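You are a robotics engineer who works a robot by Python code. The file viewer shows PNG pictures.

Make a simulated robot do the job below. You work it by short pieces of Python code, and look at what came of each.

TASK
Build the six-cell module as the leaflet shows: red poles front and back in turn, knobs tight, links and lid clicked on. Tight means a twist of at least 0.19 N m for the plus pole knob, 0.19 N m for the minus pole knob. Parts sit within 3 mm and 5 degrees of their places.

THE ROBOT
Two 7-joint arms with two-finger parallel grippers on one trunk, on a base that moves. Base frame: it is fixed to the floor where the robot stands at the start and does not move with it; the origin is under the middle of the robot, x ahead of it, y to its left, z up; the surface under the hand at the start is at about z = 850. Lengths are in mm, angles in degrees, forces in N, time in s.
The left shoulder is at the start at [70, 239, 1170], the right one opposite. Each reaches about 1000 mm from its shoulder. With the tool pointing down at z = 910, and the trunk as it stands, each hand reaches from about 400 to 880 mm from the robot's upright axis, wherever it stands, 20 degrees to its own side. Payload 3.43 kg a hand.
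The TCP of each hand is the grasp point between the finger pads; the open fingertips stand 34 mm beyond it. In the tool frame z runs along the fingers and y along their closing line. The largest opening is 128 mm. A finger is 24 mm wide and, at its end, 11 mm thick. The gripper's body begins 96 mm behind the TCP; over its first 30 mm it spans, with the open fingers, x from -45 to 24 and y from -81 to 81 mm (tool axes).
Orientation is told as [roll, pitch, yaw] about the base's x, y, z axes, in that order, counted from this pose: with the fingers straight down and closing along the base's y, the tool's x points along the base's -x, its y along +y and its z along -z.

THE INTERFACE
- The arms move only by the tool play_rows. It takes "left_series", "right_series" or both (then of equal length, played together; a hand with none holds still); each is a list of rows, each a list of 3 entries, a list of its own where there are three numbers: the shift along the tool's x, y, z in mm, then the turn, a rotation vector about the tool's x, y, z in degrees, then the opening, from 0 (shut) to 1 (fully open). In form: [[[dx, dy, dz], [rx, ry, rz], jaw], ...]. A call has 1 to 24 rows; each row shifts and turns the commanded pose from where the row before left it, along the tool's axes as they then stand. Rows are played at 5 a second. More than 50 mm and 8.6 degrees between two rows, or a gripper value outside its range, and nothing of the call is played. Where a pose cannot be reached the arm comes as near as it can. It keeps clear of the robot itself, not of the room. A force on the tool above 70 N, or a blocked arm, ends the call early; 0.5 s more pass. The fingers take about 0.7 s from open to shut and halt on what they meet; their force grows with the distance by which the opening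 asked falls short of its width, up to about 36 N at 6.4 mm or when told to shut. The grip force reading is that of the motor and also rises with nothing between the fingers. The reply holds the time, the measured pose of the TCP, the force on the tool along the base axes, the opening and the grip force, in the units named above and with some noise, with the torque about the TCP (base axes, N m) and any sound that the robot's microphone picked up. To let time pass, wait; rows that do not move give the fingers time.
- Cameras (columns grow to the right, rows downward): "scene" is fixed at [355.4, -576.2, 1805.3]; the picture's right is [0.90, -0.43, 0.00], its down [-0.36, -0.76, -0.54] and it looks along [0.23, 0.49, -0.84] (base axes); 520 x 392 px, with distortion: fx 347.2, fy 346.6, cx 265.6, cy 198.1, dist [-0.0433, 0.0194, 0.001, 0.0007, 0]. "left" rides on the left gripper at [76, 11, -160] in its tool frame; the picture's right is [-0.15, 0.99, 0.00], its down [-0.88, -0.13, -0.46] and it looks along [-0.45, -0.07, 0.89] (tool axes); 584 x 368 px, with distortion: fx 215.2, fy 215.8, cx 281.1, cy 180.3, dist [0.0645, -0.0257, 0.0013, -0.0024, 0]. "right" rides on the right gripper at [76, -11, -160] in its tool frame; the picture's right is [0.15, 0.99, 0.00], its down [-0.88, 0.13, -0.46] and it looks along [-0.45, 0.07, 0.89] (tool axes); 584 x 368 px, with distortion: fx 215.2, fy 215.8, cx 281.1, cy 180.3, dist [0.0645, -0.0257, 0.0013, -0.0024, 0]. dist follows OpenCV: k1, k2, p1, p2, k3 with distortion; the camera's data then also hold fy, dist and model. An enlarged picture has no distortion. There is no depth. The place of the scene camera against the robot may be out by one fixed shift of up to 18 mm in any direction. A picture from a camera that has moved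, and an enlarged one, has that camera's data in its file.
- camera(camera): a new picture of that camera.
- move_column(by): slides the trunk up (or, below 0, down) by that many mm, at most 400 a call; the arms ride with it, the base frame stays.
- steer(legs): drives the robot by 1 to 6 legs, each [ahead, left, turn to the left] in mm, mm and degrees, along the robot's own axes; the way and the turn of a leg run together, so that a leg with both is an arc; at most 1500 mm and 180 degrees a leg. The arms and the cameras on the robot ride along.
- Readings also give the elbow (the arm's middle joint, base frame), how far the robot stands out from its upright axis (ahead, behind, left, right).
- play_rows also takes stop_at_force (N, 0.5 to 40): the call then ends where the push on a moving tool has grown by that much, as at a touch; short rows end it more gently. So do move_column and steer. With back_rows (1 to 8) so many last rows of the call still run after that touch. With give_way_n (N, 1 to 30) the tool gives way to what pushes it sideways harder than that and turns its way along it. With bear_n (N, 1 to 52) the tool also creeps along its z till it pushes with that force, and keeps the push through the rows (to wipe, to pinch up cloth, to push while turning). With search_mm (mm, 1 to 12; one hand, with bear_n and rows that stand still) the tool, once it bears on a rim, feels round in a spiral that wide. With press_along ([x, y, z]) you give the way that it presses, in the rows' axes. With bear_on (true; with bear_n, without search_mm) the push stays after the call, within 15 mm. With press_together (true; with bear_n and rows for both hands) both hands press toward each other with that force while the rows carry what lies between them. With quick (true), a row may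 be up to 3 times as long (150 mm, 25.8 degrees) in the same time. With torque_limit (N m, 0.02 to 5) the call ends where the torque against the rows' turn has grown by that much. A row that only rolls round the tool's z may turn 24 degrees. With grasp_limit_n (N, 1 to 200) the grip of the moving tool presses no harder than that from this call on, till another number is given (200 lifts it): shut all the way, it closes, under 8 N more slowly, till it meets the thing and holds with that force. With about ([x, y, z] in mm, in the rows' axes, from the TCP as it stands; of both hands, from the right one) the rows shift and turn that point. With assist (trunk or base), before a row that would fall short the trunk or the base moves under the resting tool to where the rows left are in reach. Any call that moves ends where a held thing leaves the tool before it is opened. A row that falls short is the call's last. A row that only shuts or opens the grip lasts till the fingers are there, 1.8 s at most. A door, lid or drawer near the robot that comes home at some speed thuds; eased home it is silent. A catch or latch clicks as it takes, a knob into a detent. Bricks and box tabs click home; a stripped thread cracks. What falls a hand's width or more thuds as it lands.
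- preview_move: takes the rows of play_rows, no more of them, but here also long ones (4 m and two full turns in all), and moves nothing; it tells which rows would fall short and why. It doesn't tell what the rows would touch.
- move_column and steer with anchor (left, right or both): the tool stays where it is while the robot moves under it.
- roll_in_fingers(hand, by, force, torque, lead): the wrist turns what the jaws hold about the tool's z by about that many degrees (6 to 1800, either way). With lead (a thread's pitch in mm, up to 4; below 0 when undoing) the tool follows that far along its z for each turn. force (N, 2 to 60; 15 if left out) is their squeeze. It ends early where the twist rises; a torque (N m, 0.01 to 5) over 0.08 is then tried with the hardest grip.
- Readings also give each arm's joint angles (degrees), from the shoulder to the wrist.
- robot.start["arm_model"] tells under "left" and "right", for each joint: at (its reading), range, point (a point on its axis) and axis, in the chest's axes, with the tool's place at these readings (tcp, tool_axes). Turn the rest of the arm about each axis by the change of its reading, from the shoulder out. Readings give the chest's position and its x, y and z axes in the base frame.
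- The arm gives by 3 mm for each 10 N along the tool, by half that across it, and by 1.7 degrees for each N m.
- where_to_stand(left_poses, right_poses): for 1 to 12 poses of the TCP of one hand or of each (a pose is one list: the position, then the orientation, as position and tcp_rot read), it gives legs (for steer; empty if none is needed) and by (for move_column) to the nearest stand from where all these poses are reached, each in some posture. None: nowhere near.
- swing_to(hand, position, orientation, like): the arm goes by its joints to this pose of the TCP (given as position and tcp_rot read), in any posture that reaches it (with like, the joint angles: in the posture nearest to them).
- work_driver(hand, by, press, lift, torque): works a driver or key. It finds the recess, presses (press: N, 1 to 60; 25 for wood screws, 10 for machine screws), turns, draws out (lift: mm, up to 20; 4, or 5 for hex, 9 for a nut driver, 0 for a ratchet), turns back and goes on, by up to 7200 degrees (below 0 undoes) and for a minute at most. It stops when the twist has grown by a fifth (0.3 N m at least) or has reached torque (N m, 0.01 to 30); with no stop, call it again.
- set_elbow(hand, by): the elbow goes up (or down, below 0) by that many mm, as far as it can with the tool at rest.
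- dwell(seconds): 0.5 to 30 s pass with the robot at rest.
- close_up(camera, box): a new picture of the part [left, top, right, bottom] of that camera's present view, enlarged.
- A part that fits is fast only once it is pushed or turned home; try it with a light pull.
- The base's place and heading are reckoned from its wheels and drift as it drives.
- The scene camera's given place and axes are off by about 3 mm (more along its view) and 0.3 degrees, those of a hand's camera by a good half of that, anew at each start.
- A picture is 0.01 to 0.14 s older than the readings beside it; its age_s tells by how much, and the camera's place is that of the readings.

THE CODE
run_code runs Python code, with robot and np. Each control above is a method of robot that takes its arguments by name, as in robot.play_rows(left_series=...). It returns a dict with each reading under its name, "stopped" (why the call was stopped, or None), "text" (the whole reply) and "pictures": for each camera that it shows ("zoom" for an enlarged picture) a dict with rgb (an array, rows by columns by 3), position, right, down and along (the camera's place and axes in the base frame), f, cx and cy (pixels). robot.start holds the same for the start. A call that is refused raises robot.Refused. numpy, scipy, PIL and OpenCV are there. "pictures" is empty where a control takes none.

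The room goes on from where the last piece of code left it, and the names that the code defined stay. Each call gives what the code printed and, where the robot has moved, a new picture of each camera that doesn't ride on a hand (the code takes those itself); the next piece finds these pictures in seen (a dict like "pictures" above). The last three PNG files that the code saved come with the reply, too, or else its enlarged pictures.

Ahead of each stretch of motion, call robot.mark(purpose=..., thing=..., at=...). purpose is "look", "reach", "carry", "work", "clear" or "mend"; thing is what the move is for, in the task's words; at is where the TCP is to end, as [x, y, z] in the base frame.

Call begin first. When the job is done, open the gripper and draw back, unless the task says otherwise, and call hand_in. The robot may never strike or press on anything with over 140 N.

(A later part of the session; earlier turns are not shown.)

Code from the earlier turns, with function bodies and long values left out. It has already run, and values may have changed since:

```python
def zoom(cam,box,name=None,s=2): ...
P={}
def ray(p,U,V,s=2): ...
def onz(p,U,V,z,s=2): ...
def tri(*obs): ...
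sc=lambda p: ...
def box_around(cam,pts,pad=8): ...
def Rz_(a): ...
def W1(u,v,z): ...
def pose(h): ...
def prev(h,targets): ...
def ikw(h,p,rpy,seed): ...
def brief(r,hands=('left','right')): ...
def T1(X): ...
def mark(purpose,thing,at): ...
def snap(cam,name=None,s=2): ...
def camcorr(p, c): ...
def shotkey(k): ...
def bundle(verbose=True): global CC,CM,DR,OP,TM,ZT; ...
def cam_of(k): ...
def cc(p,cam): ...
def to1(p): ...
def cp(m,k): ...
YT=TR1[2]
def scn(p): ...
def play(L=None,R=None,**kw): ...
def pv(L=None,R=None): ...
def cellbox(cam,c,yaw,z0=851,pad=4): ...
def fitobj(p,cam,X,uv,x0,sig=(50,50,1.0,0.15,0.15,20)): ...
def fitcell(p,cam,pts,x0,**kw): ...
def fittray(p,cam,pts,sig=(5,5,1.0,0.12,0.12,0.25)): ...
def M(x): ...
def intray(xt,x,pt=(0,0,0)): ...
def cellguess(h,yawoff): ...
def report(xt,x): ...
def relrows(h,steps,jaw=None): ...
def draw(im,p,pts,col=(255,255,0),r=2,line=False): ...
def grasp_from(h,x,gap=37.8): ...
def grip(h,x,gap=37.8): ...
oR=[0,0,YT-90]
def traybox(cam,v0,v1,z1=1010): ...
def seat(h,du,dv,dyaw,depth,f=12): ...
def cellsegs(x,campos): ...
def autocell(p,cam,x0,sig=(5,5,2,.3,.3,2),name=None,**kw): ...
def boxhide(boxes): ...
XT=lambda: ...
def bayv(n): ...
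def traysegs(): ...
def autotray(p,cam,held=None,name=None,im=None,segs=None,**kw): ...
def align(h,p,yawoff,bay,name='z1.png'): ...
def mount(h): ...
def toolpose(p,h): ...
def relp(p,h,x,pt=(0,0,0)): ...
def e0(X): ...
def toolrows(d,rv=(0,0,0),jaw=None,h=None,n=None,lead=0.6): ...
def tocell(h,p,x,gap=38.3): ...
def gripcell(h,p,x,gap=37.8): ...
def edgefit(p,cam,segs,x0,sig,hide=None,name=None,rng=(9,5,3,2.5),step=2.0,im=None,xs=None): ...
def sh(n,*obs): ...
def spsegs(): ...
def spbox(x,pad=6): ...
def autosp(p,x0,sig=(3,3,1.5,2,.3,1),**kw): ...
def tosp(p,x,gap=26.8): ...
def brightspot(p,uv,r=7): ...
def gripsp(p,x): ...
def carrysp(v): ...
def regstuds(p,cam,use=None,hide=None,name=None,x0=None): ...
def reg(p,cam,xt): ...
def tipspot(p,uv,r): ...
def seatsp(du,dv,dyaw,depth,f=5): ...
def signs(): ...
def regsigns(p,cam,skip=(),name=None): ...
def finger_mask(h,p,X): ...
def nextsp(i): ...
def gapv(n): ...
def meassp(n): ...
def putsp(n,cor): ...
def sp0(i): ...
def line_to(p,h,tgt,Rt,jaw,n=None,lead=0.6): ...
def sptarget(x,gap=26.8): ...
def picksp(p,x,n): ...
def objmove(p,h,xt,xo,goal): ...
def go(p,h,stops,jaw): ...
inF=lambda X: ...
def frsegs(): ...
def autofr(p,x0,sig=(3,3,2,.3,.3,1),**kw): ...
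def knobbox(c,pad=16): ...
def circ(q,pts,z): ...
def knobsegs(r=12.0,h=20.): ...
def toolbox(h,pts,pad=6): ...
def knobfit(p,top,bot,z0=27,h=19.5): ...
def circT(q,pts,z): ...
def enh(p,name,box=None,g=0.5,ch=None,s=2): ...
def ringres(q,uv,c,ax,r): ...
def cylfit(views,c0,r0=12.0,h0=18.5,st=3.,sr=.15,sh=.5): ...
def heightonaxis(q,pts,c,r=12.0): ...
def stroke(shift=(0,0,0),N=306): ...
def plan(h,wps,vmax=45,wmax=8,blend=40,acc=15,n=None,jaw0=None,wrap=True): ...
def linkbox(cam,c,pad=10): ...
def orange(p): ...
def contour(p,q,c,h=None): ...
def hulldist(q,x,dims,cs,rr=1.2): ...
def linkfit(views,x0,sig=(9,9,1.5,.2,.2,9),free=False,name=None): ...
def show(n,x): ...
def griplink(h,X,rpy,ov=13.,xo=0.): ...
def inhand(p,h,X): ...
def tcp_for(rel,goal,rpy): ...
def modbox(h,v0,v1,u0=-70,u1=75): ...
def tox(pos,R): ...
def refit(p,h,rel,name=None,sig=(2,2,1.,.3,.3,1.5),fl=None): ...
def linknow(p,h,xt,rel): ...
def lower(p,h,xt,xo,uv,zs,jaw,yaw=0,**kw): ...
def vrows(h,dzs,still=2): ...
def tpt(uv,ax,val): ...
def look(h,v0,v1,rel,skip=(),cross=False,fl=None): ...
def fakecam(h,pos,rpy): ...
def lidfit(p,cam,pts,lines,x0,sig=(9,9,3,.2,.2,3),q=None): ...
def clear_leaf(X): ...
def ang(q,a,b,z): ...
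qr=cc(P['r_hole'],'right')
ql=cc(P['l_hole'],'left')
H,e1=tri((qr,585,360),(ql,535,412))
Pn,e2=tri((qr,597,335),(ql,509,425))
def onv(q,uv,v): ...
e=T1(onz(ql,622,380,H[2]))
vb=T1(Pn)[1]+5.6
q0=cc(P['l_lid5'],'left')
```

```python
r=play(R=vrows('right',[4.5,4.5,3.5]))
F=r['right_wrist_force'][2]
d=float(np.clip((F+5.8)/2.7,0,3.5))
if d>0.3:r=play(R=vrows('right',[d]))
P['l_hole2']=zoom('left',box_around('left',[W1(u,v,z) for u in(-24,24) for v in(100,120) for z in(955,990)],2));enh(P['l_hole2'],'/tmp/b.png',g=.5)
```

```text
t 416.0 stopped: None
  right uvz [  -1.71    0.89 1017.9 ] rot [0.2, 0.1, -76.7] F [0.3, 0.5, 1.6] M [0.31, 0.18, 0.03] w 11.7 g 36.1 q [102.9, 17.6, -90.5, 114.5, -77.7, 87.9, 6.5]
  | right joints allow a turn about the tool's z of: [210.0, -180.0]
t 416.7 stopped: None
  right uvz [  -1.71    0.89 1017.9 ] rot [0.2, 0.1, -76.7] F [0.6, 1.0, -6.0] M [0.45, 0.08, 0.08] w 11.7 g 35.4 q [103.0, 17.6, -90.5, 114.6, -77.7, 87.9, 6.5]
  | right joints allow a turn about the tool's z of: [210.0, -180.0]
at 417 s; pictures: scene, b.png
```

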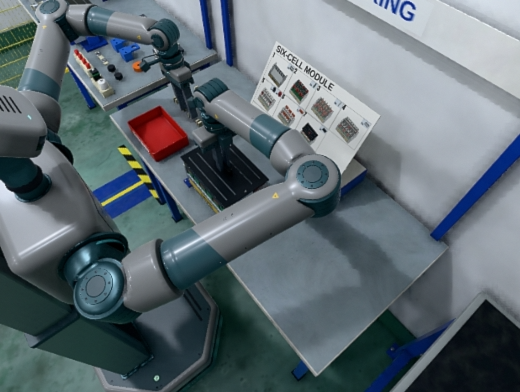

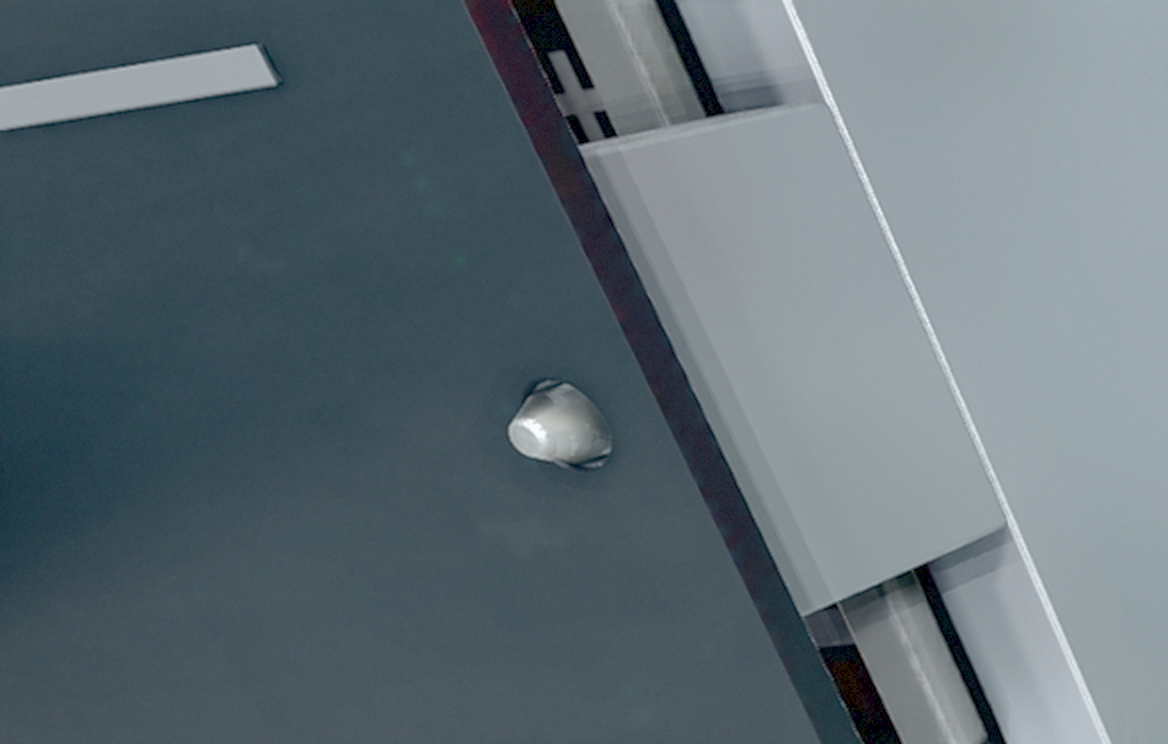

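```python
mark('clear','lid',W1(-20,-250,1120))
r=play(R=vrows('right',[-2.2],still=1)+[[[0,0,0],[0,0,0],40/128]])
assert 'pop' not in r['text']
rr,QR=plan('right',[(W1(-1,0,1090),oR,50),(W1(20,-300,1120),[0,0,YT-60],70)],blend=[40])
pv(None,rr)
r=play(R=rr)
P['end_s']=sc(zoom('scene',[175,130,285,235]));enh(P['end_s'],'/tmp/a.png',g=.55)
P['end_l']=zoom('left',box_around('left',[W1(u,v,z) for u in(-85,85) for v in(60,125) for z in(850,990)],3));enh(P['end_l'],'/tmp/b.png',g=.55)
P['end_r']=snap('right');enh(P['end_r'],'/tmp/c.png',g=.55)
```

```text
t 417.8 stopped: None
  right uvz [  -0.62    0.73 1017.2 ] rot [0.1, 0.1, -76.7] F [0.2, 0.7, 0.0] M [0.0, 0.01, -0.02] w 39.5 g 0.1 q [102.8, 17.6, -90.6, 114.5, -77.7, 87.9, 6.4]
  | right joints allow a turn about the tool's z of: [210.0, -180.0]
right 11 rows: every row is in reach
t 421.5 stopped: None
  right uvz [  19.55 -299.86 1121.1 ] rot [-0.2, -0.1, -46.3] F [-0.1, -0.7, 0.5] M [0.03, 0.01, 0.0] w 70.6 g 0.0 q [108.5, 55.4, -82.3, 116.0, -70.0, 105.6, -56.3]
  | right joints allow a turn about the tool's z of: [230.0, -110.0]
at 422 s; pictures: scene, a.png, b.png, c.png
```

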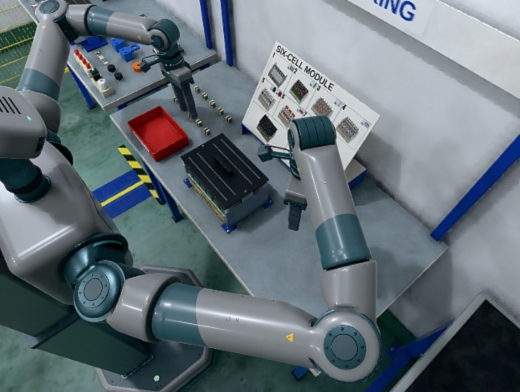

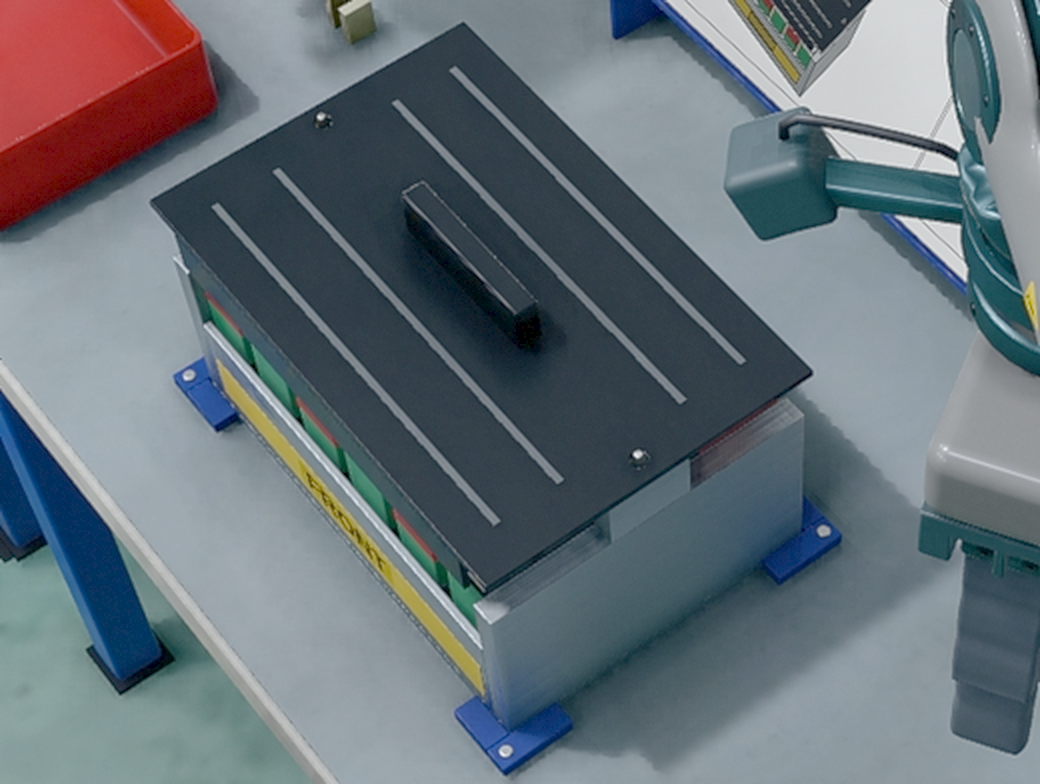

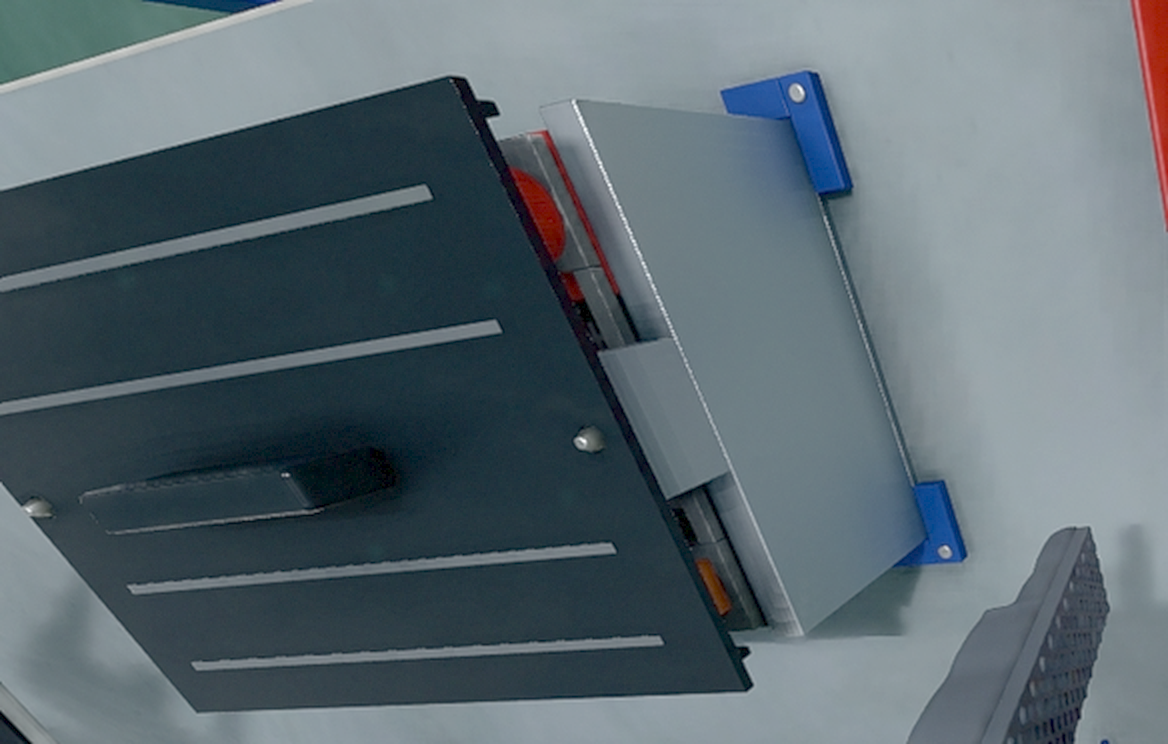

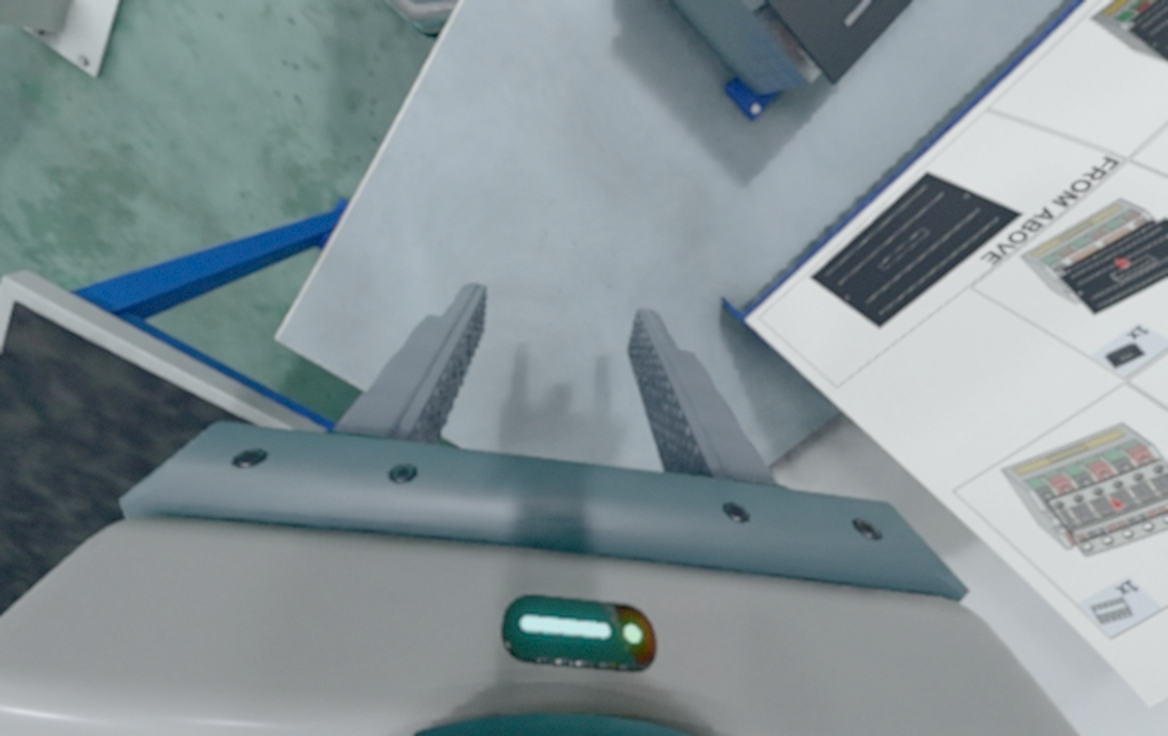

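```python
q=scn(P['end_s'])
print('lid corners',[T1(onz(q,*uv,977.3)).round(1).tolist() for uv in[(150,201),(464,23),(813,372),(487,586)]],'pins',[T1(onz(q,*uv,981.3)).round(1).tolist() for uv in[(321,118),(638,455)]])
enh(zoom('scene',[248,105,288,145]),'/tmp/a.png',g=.7)
enh(zoom('scene',[105,55,325,250]),'/tmp/b.png',g=.7)
enh(snap('scene'),'/tmp/c.png',g=.7)
```

```text
lid corners [[-79.4, 118.9, 977.3], [79.2, 118.8, 977.3], [78.7, -120.4, 977.3], [-79.3, -119.8, 977.3]] pins [[-0.8, 109.0, 981.3], [-0.8, -110.6, 981.3]]
at 422 s; pictures: a.png, b.png, c.png
```

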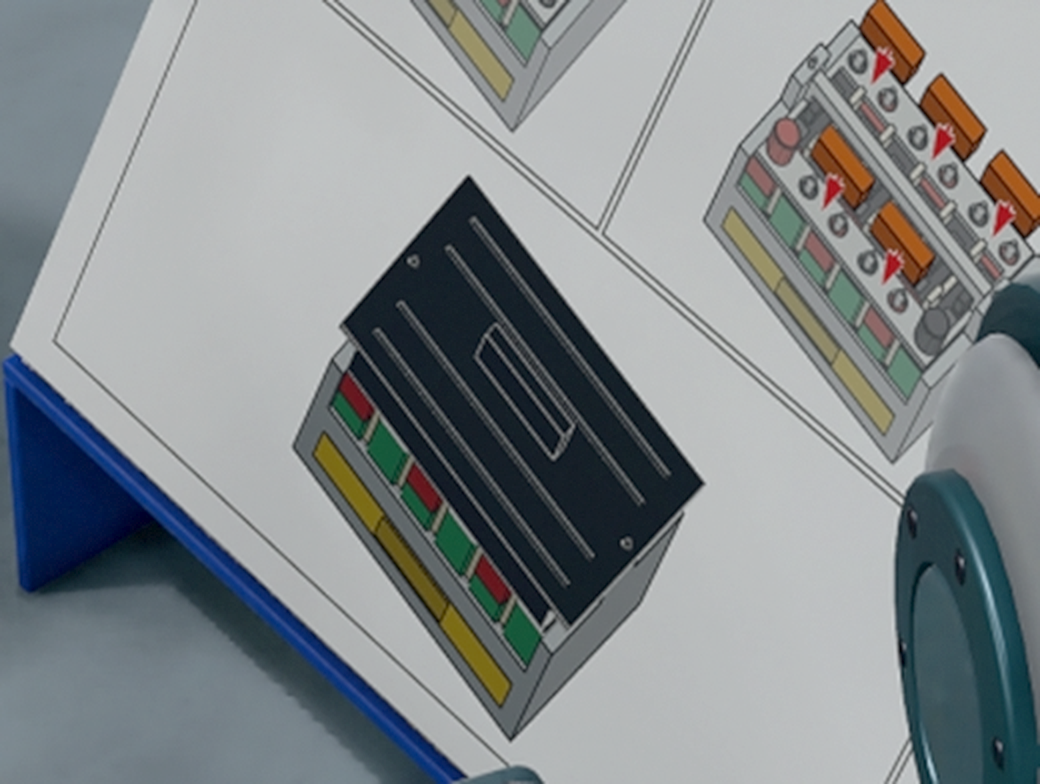

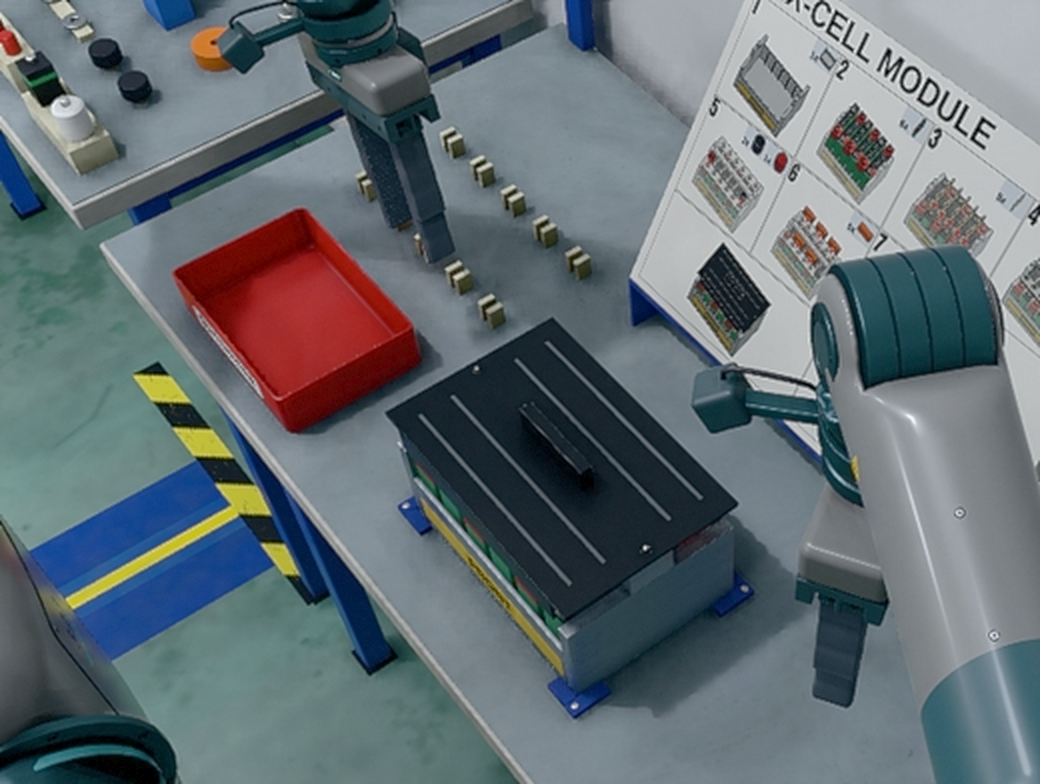

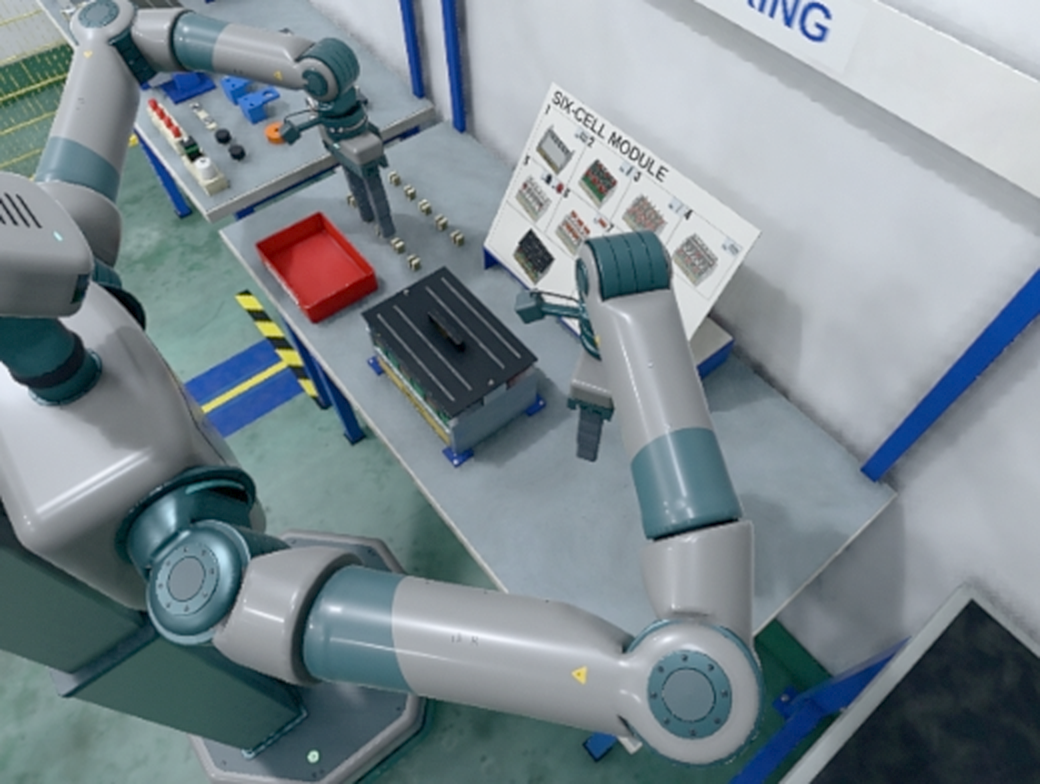

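Request:
hand_in()

```text
Handed in.
```

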